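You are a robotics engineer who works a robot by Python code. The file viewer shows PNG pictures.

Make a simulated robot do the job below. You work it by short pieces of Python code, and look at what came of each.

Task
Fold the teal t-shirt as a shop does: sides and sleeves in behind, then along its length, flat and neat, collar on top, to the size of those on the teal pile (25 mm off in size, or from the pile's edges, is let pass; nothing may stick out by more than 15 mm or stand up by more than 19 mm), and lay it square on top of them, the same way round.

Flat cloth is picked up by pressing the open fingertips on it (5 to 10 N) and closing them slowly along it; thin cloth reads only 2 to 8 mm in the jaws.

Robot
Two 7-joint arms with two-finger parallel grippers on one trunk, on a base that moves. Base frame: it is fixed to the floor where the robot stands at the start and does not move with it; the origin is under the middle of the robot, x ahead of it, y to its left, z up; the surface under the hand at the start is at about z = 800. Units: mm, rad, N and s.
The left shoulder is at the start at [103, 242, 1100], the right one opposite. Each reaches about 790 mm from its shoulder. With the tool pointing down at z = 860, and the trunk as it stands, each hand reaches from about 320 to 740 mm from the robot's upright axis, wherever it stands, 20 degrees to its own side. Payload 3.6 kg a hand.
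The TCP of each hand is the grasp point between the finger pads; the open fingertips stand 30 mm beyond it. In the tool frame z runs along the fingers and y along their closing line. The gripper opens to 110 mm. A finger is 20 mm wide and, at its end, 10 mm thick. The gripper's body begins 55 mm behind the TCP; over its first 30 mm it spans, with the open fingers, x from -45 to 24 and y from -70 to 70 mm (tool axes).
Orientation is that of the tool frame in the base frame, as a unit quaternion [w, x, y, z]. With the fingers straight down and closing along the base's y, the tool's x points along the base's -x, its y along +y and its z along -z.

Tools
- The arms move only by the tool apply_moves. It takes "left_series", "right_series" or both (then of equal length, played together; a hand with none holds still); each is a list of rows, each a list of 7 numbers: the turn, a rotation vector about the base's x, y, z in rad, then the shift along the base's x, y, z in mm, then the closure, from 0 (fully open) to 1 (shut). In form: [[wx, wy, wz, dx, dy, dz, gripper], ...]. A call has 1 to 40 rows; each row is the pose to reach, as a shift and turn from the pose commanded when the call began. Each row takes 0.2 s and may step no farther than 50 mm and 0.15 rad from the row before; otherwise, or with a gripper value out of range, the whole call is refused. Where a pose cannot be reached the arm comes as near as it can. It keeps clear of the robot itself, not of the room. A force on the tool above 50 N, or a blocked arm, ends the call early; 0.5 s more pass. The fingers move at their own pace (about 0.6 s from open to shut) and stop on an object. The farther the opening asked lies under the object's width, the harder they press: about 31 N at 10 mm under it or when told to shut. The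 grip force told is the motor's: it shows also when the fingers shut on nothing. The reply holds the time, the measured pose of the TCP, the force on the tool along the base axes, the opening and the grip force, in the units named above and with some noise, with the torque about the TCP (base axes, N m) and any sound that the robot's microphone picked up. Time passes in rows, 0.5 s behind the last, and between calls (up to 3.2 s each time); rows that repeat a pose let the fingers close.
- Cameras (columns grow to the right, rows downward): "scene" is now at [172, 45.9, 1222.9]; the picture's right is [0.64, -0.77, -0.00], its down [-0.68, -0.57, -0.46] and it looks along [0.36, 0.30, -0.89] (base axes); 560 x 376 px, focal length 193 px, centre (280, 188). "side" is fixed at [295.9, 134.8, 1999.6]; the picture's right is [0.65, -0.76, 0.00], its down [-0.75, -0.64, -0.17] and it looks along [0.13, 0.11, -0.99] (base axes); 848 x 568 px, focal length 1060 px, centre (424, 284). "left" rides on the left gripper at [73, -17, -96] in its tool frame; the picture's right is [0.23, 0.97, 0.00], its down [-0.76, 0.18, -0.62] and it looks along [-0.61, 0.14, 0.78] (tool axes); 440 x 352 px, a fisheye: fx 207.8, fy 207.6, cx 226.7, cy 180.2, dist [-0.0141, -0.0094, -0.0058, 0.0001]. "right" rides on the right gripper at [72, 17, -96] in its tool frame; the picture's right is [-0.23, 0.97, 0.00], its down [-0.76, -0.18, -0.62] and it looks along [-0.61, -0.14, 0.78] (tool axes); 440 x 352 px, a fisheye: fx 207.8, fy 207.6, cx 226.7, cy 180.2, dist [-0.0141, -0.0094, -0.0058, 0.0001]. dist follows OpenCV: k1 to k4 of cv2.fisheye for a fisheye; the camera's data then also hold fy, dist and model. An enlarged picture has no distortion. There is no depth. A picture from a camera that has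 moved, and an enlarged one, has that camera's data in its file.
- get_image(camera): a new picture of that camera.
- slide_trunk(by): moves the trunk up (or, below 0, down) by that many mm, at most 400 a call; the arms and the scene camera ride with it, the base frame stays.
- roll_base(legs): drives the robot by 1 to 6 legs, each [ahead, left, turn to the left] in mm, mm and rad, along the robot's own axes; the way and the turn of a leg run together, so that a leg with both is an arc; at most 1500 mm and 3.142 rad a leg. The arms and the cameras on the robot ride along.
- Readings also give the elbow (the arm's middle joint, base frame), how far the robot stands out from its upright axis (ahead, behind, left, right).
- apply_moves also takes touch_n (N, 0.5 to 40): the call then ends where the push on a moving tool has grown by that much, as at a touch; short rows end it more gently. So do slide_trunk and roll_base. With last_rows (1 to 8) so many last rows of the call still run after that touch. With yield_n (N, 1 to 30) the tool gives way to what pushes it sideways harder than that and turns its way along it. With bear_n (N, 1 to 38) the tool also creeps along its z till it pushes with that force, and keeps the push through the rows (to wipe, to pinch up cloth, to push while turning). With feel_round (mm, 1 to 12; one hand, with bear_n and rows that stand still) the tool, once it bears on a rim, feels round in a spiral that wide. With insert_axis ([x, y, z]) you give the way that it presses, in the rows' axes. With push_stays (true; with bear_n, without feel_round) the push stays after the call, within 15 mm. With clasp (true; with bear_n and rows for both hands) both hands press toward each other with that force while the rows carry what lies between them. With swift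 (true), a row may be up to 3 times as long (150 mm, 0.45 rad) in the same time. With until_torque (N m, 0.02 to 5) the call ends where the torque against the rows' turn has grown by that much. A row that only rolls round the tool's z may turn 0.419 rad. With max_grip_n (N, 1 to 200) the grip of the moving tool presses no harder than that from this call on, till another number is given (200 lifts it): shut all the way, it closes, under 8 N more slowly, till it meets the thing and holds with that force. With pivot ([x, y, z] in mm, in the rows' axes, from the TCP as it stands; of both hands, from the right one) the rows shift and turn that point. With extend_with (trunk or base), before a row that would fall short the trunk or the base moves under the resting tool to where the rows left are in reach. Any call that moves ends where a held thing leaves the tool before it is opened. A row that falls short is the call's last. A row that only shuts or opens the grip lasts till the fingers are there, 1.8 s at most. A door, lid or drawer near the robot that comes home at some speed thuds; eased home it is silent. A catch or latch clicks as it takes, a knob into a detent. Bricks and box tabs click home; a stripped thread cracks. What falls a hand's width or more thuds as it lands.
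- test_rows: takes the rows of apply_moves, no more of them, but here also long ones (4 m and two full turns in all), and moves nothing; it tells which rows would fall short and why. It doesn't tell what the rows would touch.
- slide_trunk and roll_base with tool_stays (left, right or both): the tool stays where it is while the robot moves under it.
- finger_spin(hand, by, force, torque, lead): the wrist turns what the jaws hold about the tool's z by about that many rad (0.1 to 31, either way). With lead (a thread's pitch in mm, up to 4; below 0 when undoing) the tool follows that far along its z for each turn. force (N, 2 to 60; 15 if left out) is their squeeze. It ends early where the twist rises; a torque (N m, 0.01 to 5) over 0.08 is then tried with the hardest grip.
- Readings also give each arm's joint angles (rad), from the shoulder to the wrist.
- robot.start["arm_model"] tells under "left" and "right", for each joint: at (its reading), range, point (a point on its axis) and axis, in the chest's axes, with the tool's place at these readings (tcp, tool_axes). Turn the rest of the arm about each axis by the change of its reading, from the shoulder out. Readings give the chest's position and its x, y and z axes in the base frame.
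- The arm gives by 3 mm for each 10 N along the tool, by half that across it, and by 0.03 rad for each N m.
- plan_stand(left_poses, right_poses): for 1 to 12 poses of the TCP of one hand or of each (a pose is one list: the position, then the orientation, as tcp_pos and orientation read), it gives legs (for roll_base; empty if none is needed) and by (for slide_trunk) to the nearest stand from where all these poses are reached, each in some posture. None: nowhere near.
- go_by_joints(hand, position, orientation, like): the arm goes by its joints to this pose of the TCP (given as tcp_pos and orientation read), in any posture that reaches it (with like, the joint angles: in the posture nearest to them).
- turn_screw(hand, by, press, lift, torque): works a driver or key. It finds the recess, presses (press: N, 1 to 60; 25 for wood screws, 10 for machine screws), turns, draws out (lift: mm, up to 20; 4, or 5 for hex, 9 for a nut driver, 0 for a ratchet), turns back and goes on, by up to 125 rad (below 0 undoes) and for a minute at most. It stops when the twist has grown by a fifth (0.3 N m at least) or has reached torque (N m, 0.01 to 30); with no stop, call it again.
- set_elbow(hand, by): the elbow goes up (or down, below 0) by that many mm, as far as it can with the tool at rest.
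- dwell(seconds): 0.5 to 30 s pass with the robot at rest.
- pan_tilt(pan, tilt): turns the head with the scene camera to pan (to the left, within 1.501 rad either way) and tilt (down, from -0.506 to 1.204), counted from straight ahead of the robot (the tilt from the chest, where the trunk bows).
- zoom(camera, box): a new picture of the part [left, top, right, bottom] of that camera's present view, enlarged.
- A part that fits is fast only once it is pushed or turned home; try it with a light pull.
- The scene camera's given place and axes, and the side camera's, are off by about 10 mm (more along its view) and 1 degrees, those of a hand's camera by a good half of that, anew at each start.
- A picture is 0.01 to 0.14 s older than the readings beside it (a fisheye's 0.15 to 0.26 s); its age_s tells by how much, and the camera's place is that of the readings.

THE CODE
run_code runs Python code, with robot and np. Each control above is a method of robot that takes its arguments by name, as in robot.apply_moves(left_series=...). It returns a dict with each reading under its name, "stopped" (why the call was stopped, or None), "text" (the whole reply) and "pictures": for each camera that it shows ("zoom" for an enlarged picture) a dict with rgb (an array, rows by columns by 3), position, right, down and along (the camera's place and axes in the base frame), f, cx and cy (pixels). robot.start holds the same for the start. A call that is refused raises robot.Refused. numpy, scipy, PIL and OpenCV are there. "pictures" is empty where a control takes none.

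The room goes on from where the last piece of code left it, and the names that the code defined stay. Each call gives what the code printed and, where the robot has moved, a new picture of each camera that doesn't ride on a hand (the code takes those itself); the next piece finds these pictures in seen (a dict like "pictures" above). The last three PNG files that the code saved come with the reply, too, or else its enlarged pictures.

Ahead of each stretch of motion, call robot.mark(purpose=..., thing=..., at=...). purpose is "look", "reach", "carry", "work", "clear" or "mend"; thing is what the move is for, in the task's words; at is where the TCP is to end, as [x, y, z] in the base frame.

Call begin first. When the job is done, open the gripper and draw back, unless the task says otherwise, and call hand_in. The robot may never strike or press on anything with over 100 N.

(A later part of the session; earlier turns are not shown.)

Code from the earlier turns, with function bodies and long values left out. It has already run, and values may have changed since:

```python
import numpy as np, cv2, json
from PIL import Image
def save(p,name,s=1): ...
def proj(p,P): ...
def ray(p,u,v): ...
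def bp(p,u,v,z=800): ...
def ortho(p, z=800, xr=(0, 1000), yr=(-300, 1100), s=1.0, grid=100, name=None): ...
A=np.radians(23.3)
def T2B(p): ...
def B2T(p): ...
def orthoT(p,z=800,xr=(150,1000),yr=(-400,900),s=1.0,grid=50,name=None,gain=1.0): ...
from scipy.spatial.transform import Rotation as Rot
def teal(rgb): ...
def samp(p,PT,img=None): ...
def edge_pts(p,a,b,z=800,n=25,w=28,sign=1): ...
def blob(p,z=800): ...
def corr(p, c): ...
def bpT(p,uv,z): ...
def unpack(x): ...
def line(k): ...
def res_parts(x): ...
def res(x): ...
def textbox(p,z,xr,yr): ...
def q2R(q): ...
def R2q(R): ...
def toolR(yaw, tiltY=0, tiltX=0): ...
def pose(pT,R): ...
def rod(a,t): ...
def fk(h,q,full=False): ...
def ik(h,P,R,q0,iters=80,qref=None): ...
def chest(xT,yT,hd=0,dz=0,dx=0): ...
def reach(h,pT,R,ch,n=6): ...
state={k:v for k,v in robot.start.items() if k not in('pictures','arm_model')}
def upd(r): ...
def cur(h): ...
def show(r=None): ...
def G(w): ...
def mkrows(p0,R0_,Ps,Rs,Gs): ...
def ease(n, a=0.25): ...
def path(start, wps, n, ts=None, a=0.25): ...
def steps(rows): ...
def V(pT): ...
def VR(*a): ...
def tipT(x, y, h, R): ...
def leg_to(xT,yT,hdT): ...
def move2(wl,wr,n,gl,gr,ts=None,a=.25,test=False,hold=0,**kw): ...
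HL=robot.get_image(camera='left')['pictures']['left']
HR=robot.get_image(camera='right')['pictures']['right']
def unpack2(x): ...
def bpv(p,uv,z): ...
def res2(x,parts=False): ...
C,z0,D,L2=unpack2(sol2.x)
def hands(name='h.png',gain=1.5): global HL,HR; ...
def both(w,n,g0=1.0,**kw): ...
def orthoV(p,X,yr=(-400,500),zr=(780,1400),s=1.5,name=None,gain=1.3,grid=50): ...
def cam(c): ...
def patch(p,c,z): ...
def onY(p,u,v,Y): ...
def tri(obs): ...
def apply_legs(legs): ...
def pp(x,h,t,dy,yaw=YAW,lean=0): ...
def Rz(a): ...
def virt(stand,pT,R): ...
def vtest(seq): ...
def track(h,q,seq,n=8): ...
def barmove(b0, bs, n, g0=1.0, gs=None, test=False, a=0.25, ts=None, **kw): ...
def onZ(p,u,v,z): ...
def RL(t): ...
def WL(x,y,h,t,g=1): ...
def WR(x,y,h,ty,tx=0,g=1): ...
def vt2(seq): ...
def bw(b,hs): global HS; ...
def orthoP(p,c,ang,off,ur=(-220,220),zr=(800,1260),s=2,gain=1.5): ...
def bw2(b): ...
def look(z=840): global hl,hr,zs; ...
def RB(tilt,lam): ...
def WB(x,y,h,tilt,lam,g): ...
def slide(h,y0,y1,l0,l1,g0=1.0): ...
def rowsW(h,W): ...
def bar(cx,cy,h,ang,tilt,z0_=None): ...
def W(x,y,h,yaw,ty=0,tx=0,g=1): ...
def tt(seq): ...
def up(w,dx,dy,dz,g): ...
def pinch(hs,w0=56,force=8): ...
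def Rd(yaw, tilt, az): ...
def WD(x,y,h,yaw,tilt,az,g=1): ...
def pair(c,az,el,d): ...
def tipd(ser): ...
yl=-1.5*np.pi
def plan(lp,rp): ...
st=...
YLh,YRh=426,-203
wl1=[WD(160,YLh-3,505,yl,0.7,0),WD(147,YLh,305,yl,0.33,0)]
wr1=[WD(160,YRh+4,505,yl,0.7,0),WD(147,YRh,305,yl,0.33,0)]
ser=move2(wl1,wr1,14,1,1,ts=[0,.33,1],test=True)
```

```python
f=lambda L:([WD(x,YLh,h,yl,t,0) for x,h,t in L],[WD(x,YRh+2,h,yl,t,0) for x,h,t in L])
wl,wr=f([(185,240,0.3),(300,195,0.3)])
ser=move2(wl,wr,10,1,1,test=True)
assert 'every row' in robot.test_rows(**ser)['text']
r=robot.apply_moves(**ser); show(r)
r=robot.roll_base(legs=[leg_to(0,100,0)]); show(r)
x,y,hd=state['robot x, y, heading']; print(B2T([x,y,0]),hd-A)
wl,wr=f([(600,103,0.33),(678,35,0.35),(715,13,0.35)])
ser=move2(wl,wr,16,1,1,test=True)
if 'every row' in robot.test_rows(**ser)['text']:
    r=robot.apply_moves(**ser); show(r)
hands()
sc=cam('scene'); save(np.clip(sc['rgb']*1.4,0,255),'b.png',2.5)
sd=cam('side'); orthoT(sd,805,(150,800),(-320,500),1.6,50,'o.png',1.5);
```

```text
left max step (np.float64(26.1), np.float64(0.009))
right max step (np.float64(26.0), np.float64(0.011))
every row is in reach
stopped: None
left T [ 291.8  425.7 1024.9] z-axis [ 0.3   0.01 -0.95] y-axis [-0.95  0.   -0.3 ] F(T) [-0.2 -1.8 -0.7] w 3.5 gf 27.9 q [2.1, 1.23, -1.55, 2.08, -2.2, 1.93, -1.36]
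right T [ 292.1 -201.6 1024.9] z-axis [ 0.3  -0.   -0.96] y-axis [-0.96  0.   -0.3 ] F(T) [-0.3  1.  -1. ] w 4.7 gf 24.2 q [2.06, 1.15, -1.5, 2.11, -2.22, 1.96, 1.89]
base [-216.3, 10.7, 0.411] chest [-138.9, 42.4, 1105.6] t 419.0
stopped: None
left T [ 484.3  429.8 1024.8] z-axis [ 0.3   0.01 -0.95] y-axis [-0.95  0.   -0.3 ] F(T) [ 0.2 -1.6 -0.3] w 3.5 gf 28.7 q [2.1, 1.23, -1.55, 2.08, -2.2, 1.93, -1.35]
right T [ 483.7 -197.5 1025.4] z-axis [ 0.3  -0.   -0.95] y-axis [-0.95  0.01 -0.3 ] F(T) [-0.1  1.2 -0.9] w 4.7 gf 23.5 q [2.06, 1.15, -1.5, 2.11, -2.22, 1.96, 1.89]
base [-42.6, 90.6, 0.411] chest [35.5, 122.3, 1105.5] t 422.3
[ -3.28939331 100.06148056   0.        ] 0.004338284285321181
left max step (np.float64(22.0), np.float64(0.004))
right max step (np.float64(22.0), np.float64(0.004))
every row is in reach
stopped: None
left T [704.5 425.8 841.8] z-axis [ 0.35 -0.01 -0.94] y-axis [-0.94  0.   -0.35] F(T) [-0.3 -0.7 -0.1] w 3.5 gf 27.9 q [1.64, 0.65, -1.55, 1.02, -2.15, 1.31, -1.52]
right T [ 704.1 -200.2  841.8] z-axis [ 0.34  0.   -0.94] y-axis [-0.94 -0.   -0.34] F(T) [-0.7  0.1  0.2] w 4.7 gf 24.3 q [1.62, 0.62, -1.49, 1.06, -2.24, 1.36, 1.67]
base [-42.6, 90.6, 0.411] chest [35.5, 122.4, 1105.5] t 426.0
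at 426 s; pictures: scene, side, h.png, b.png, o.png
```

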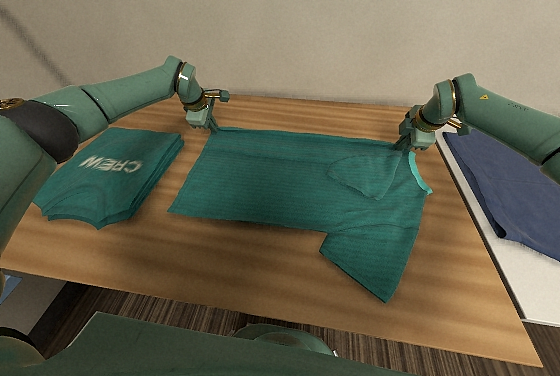

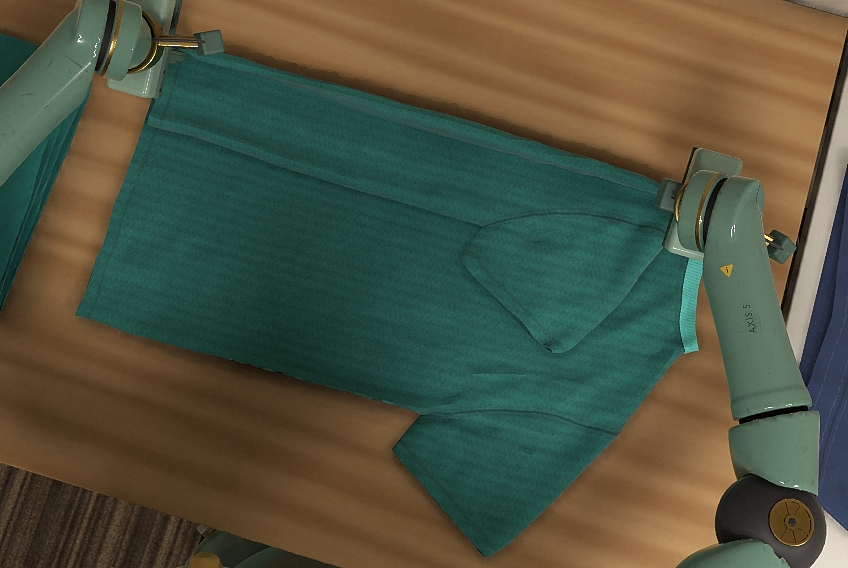

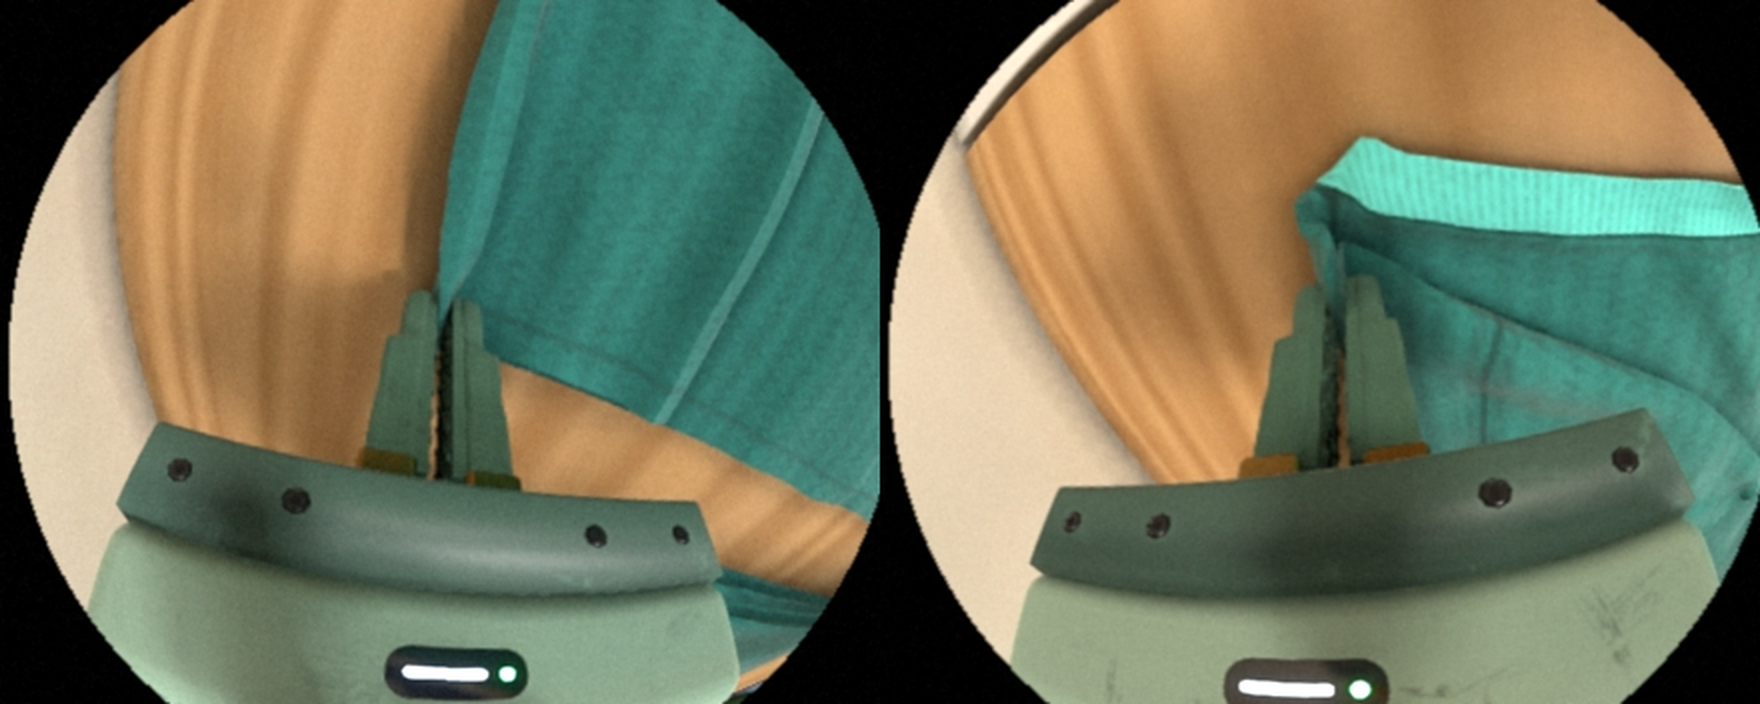

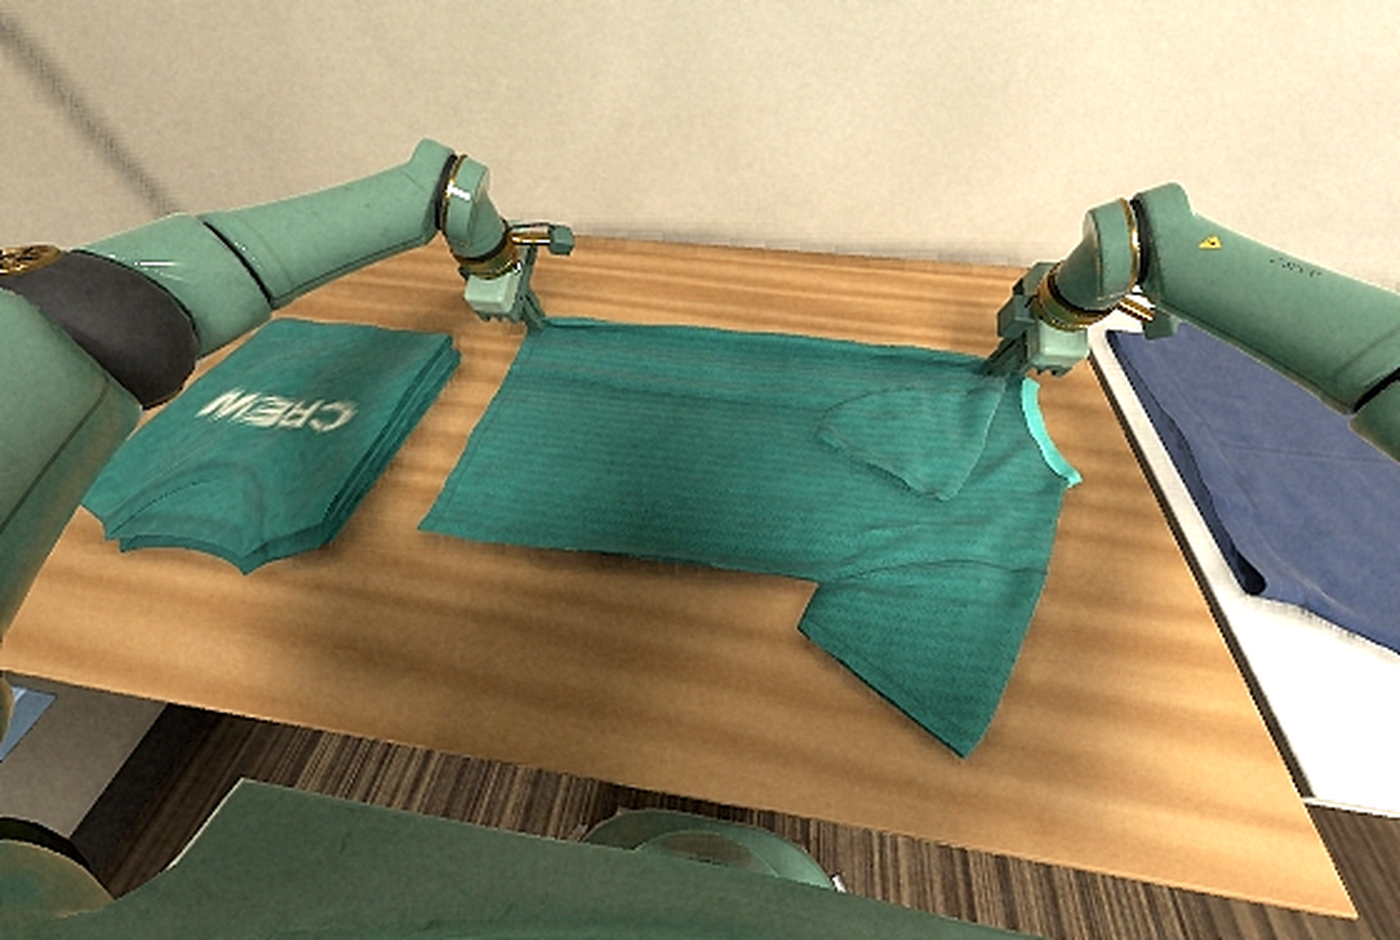

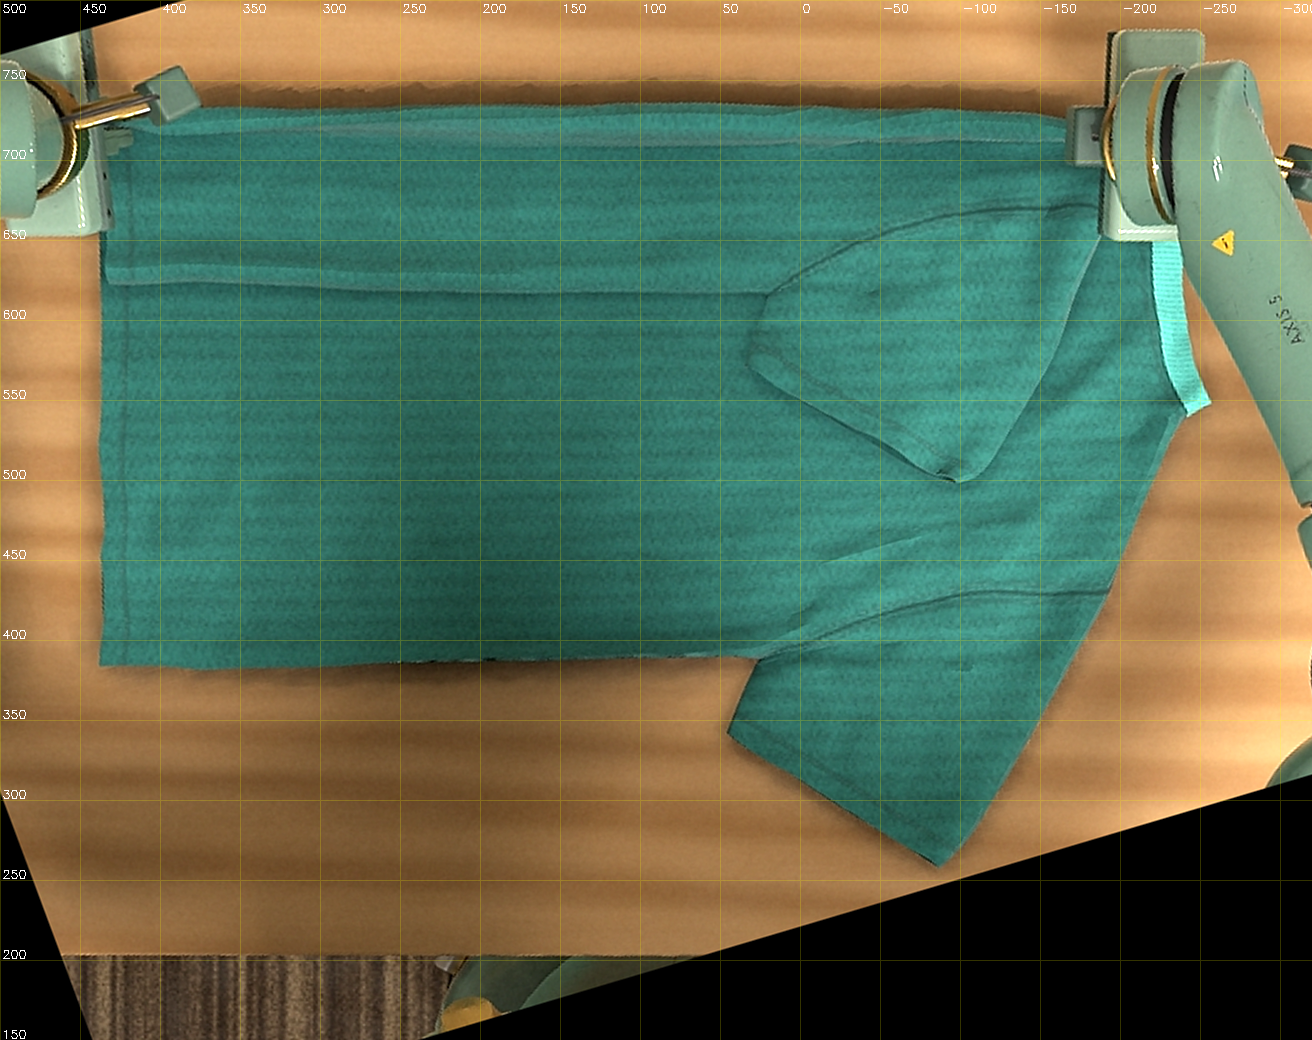

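```python
wl=[WD(720,YLh,15,yl,0.36,0,G(24)),WD(738,YLh,32,yl,0.45,0,G(40)),WD(725,YLh+3,90,yl,0.45,0,G(44)),WD(540,424,120,yl,0.2,0,G(44)),WD(408,422,75,yl,0,0,G(44))]
wr=[WD(720,YRh+2,15,yl,0.36,0,G(24)),WD(738,YRh+2,32,yl,0.45,0,G(40)),WD(725,YRh,90,yl,0.45,0,G(44)),WD(480,-135,120,yl,0.15,0,G(44)),WD(285,-86,75,yl,0,0,G(44))]
ser=move2(wl,wr,26,1,1,ts=[0,.08,.2,.34,.68,1],a=.15,test=True)
if 'every row' in robot.test_rows(**ser)['text']:
    robot.mark(purpose='reach',thing='near sleeve tip and hem corner of the teal t-shirt',at=T2B(WD(285,-86,0,yl,0,0)[0]).tolist())
    r=robot.apply_moves(**ser); show(r); hands()
    sc=cam('scene'); save(np.clip(sc['rgb']*1.4,0,255),'b.png',2.5)
    sd=cam('side'); orthoT(sd,808,(200,820),(-320,500),1.7,50,'o.png',1.5)
```

```text
left max step (np.float64(28.2), np.float64(0.032))
right max step (np.float64(39.7), np.float64(0.038))
right hand would fall short: row 23, 24, 25, 26 (row 23: joint 4 at its end (1 is at the shoulder); short by 27.0 mm and 0.017 rad; the last pose is in reach with the trunk moved by 100.0 mm; with extend_with the robot looks for a place from which the rows are in reach)
at 426 s; pictures: scene, side
```

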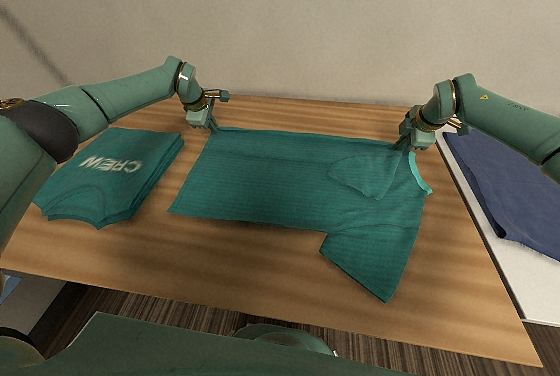

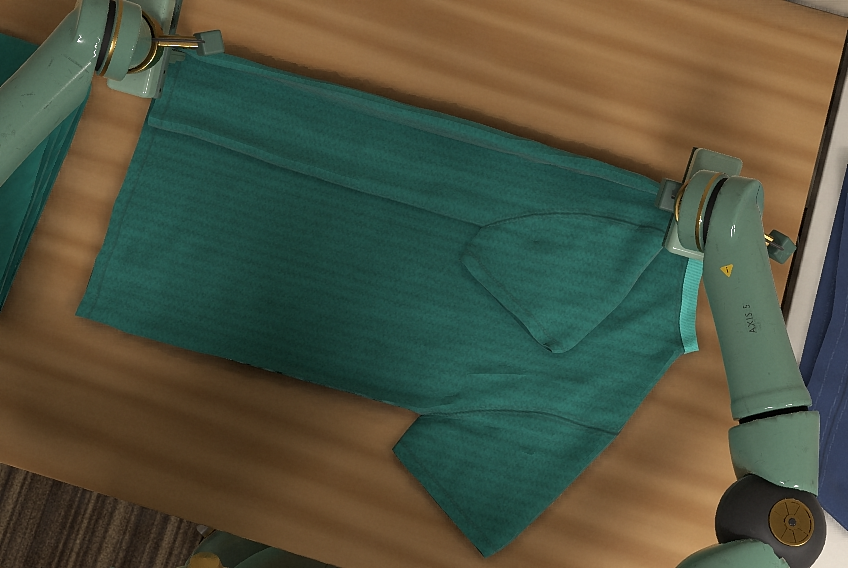

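```python
wr[-1]=WD(320,-90,75,yl,-0.1,0,G(44))
ser=move2(wl,wr,26,1,1,ts=[0,.08,.2,.34,.68,1],a=.15,test=True)
if 'every row' in robot.test_rows(**ser)['text']:
    robot.mark(purpose='reach',thing='near sleeve tip and hem corner of the teal t-shirt',at=T2B(WD(285,-86,0,yl,0,0)[0]).tolist())
    r=robot.apply_moves(**ser); show(r); hands()
    sc=cam('scene'); save(np.clip(sc['rgb']*1.4,0,255),'b.png',2.5)
    sd=cam('side'); orthoT(sd,808,(200,820),(-320,500),1.7,50,'o.png',1.5)
```

```text
left max step (np.float64(28.2), np.float64(0.032))
right max step (np.float64(39.7), np.float64(0.038))
every row is in reach
stopped: None
left T [407.3 422.1 905.9] z-axis [ 0.  0. -1.] y-axis [-1. -0. -0.] F(T) [0.2 0.  0.6] w 42.5 gf 0.0 q [1.86, 1.3, -1.66, 2.23, -2.17, 1.87, -1.24]
right T [323.2 -90.6 906.5] z-axis [-0.1  -0.01 -1.  ] y-axis [-1.   0.   0.1] F(T) [ 0.2  0.  -0.2] w 43.3 gf 0.1 q [1.76, 0.94, -1.54, 2.49, -2.13, 1.94, 2.5]
base [-42.6, 90.6, 0.411] chest [35.3, 122.3, 1105.4] t 431.9
at 432 s; pictures: scene, side, h.png, b.png, o.png
```

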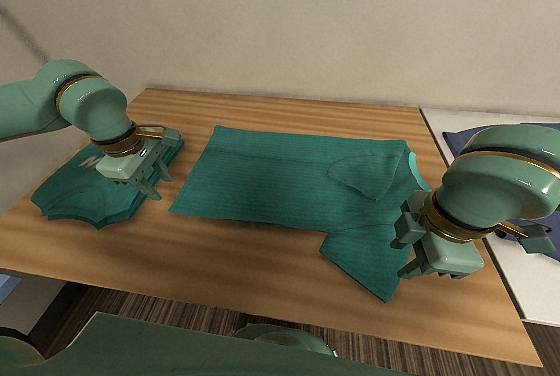

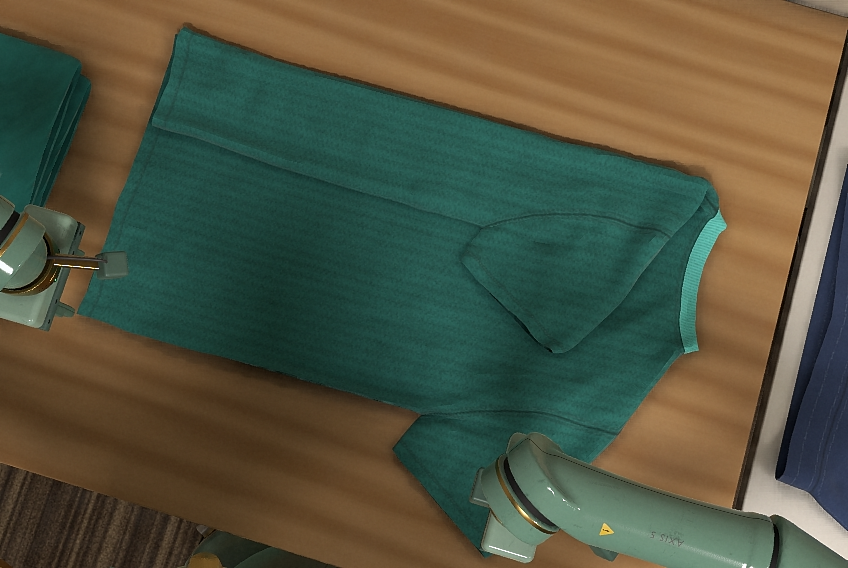

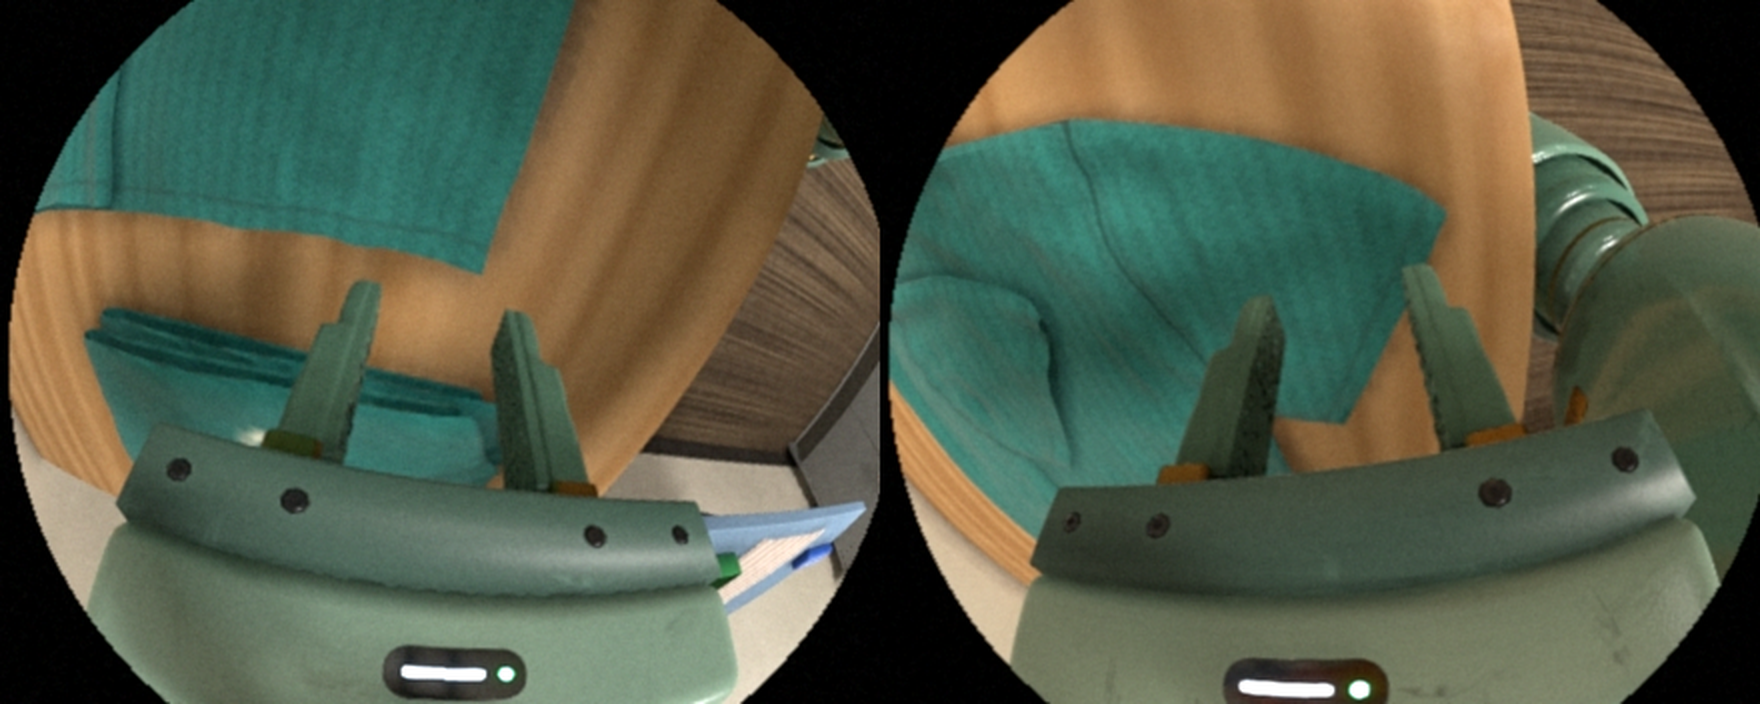

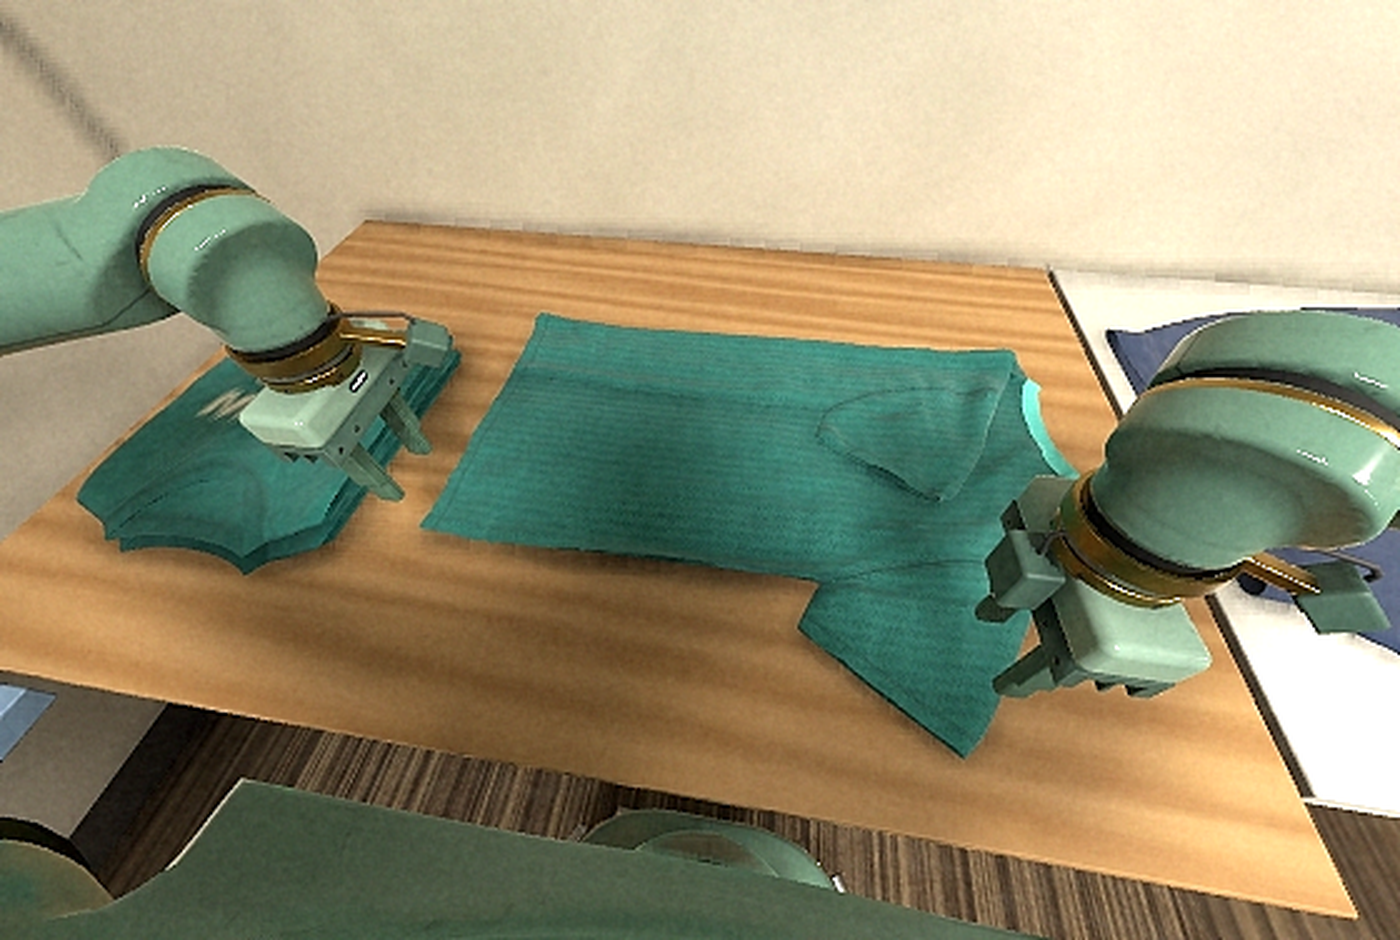

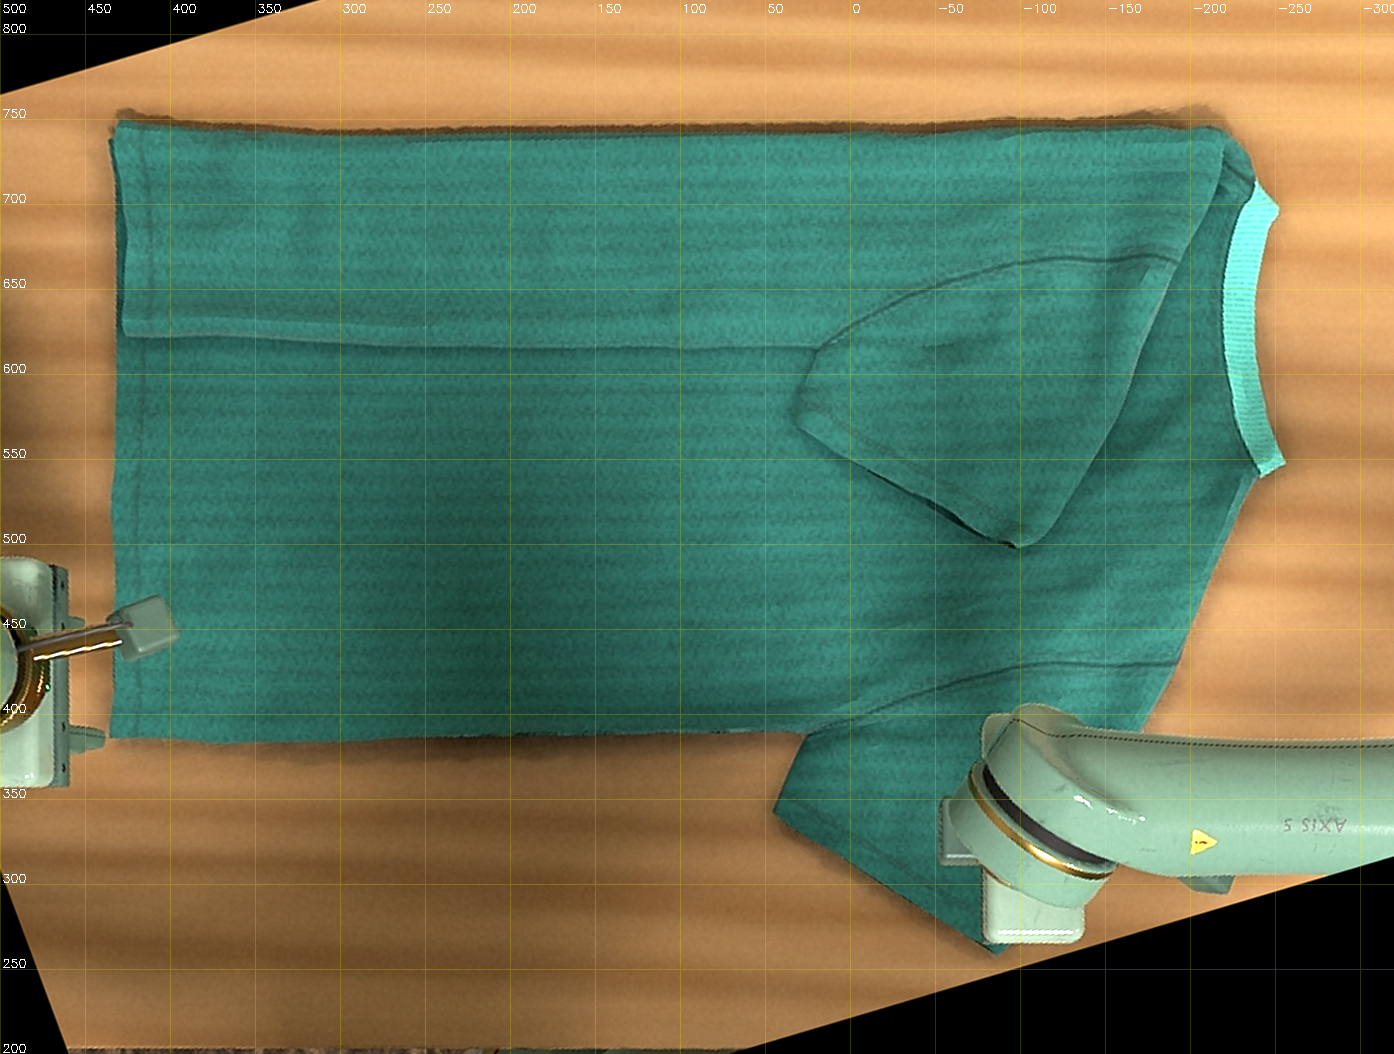

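```python
hl=corr(HL,C['left']); hr=corr(HR,C['right'])
a=orthoT(hl,805,(350,470),(370,470),5,25,None,1.5); b=orthoT(hr,805,(230,350),(-140,-40),5,25,None,1.5)
Image.fromarray(np.hstack([a,b])).save('o.png')
for st in ((-3,100,0),(-30,100,0),(-45,100,0),(-20,150,0)):
    for tb in (0,0.2):
        print(st,tb); tt([(st,WD(409,422,2,yl,0,0),WD(290,-86,2,yl,0,0)),(st,WD(476,422,50,yl,-0.2,0),WD(476,-86,170,yl,0,0)),(st,WD(516,422,16,yl,-0.5,0),WD(642,-86,20,yl,-tb,0))])
```

```text
(-3, 100, 0) 0
right hand would fall short: row 1, 2 (row 1: joint 4 at its end (1 is at the shoulder); short by 70.0 mm and 0.087 rad; another posture of the arm reaches the last pose; with extend_with the robot looks for a place from which the rows are in reach)
--
(-3, 100, 0) 0.2
right hand would fall short: row 1, 2 (row 1: joint 4 at its end (1 is at the shoulder); short by 70.0 mm and 0.087 rad; another posture of the arm reaches the last pose; with extend_with the robot looks for a place from which the rows are in reach)
--
(-30, 100, 0) 0
right hand would fall short: row 1 (row 1: joint 4 at its end (1 is at the shoulder); short by 37.0 mm and 0.052 rad; another posture of the arm reaches the last pose; with extend_with the robot looks for a place from which the rows are in reach)
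--
(-30, 100, 0) 0.2
right hand would fall short: row 1, 3 (row 1: joint 4 at its end (1 is at the shoulder); short by 37.0 mm and 0.052 rad; the last pose is in reach with the trunk moved by -150.0 mm; with extend_with the robot looks for a place from which the rows are in reach)
--
(-45, 100, 0) 0
every row is in reach
--
(-45, 100, 0) 0.2
right hand would fall short: row 3 (row 3: the arm is stretched; short by 32.0 mm and 0.035 rad; the last pose is in reach with the trunk moved by -200.0 mm; with extend_with the robot looks for a place from which the rows are in reach)
--
(-20, 150, 0) 0
right hand would fall short: row 1 (row 1: joint 4 at its end (1 is at the shoulder); short by 74.0 mm and 0.087 rad; another posture of the arm reaches the last pose; with extend_with the robot looks for a place from which the rows are in reach)
--
(-20, 150, 0) 0.2
right hand would fall short: row 1, 3 (row 1: joint 4 at its end (1 is at the shoulder); short by 74.0 mm and 0.087 rad; the last pose is in reach with the trunk moved by -100.0 mm; with extend_with the robot looks for a place from which the rows are in reach)
--
at 432 s; pictures: scene, side, o.png
```

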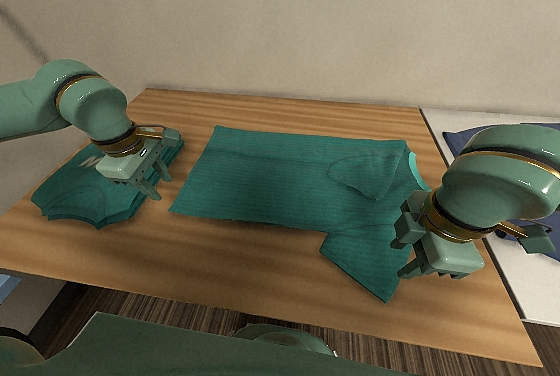

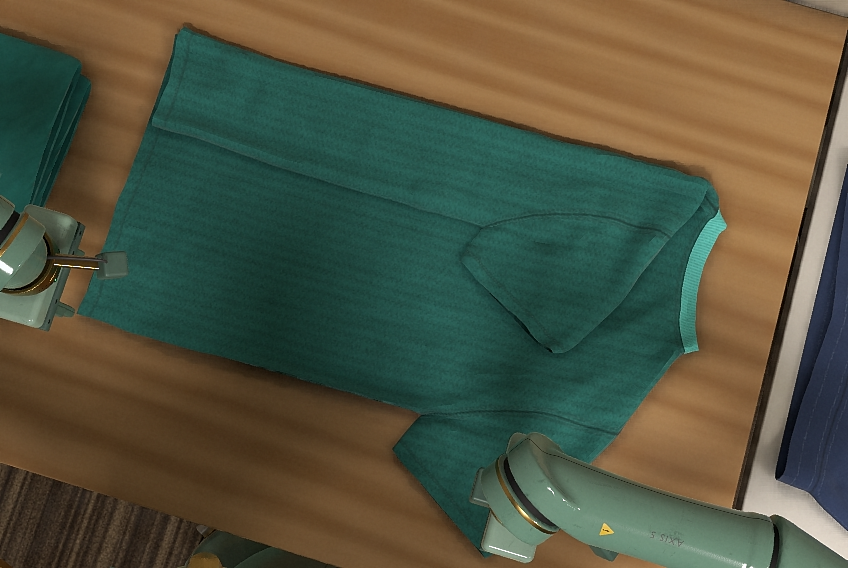

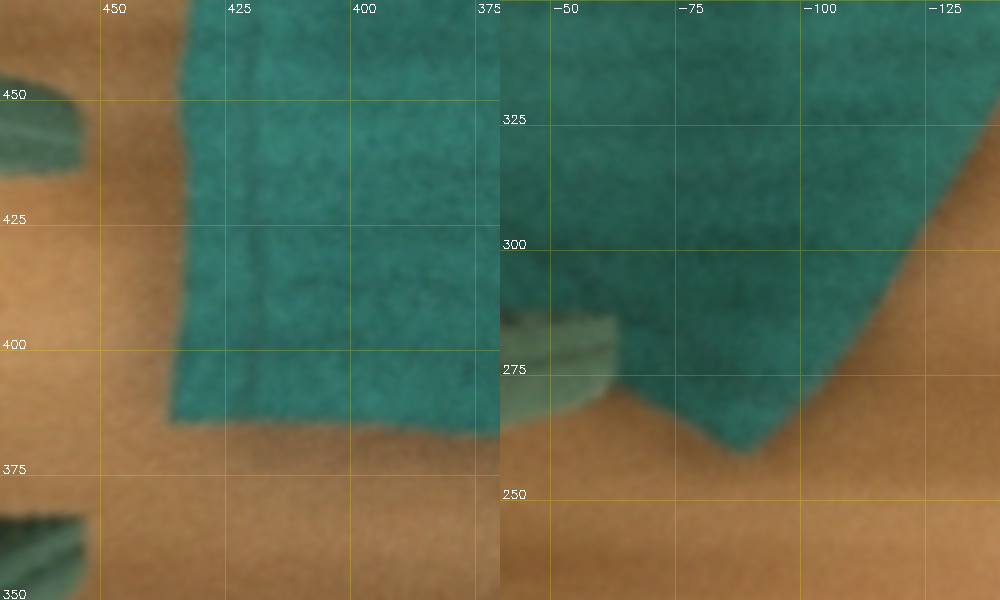

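```python
r=robot.roll_base(legs=[leg_to(-46,100,0)]); show(r)
x,y,hd=state['robot x, y, heading']; print(B2T([x,y,0]),hd-A)
wl=[WD(405,419,35,yl,0,0,G(44)),WD(414,418,5,yl,0,0,G(44))]; wr=[WD(291,-88,35,yl,0,0,G(44)),WD(293,-88,7,yl,0,0,G(44))]
ser=move2(wl,wr,7,G(44),G(44),ts=[0,.6,1],a=.35,test=True)
if 'every row' in robot.test_rows(**ser)['text']:
    r=robot.apply_moves(**ser); show(r)
    r=pinch(['left','right'],44); hands()
```

```text
stopped: None
left T [368.1 420.4 906.3] z-axis [ 0.  0. -1.] y-axis [-1.  0. -0.] F(T) [0.2 0.4 0. ] w 42.5 gf 0.1 q [1.87, 1.3, -1.66, 2.23, -2.17, 1.87, -1.24]
right T [280.4 -92.2 905.9] z-axis [-0.1  -0.01 -1.  ] y-axis [-1.   0.   0.1] F(T) [ 0.1 -0.  -0.2] w 43.3 gf 0.1 q [1.75, 0.94, -1.54, 2.49, -2.13, 1.94, 2.5]
base [-81.4, 67.6, 0.402] chest [-2.5, 105.9, 1105.5] t 433.2
[-48.02265947  94.28437929   0.        ] -0.004661715714678771
left max step (np.float64(17.5), np.float64(0.001))
right max step (np.float64(13.3), np.float64(0.032))
every row is in reach
stopped: None
left T [413.2 417.3 836.3] z-axis [ 0.  0. -1.] y-axis [-1.  0. -0.] F(T) [-0.1 -0.1  0.2] w 42.5 gf 0.0 q [1.7, 1.17, -1.69, 2.02, -2.21, 1.67, -1.2]
right T [292.5 -87.8 838.3] z-axis [-0. -0. -1.] y-axis [-1. -0.  0.] F(T) [ 0.  -0.2 -0.1] w 43.3 gf 0.1 q [1.61, 0.92, -1.68, 2.48, -2.43, 1.82, 2.57]
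base [-81.5, 67.6, 0.402] chest [-3.0, 105.6, 1105.6] t 435.0
stopped: None
left T [413.4 417.3 829.4] z-axis [-0.  0. -1.] y-axis [-1. -0.  0.] F(T) [-1.7  0.8  8.6] w 2.3 gf 24.3 q [1.68, 1.16, -1.7, 2.0, -2.22, 1.65, -1.2]
right T [292.4 -88.  831.4] z-axis [ 0.01  0.   -1.  ] y-axis [-1.    0.   -0.01] F(T) [ 1.5 -0.4  8.3] w 2.3 gf 31.4 q [1.58, 0.92, -1.68, 2.47, -2.45, 1.8, 2.57]
base [-81.5, 67.6, 0.402] chest [-3.8, 105.3, 1105.6] t 443.4
at 443 s; pictures: scene, side, h.png
```

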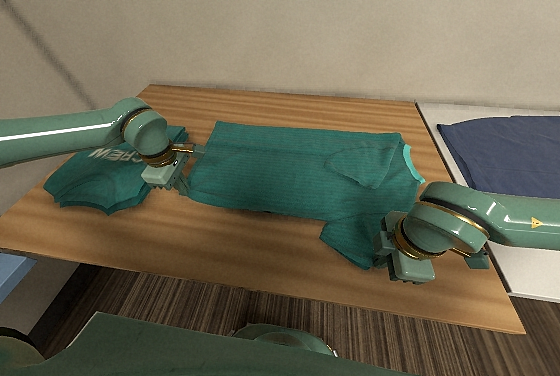

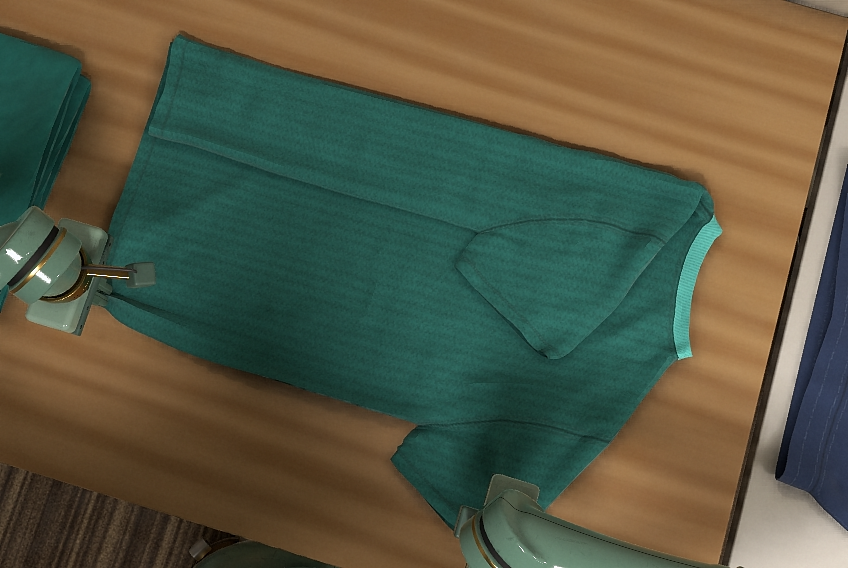

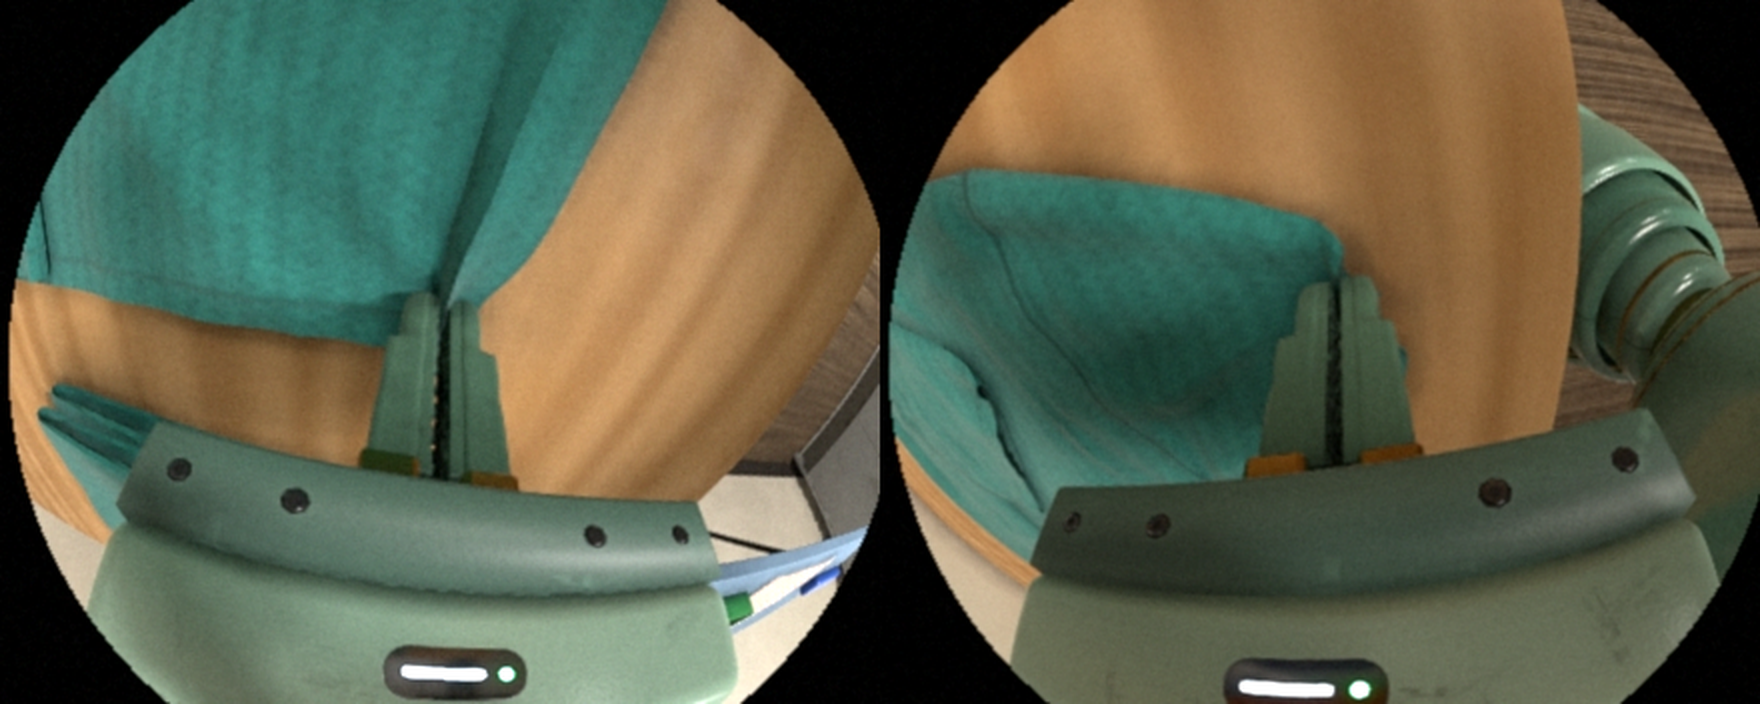

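```python
sd=cam('side'); orthoT(sd,808,(200,820),(-320,500),1.7,50,'o.png',1.5)
robot.mark(purpose='work',thing='teal t-shirt: fold its second side and sleeve in',at=T2B([620,-88,850]).tolist())
r=move2([WD(420,418,24,yl,0,0)],[WD(318,-88,75,yl,0,0)],6,1,1,a=.4); hands()
sc=cam('scene'); save(np.clip(sc['rgb']*1.4,0,255),'b.png',2.5)
```

```text
left max step (np.float64(6.2), np.float64(0.001))
right max step (np.float64(18.5), np.float64(0.002))
stopped: None
left T [420.5 418.  851.5] z-axis [-0.  0. -1.] y-axis [-1. -0.  0.] F(T) [-0.2  0.1 -0.1] w 2.3 gf 23.9 q [1.73, 1.16, -1.68, 2.0, -2.19, 1.71, -1.24]
right T [318.3 -87.9 903.5] z-axis [-0. -0. -1.] y-axis [-1. -0.  0.] F(T) [ 0.  -0.2 -0.2] w 2.3 gf 31.4 q [1.75, 0.91, -1.54, 2.42, -2.23, 1.94, 2.44]
base [-81.5, 67.6, 0.402] chest [-2.9, 105.8, 1105.4] t 445.1
at 445 s; pictures: scene, side, o.png, h.png, b.png
```

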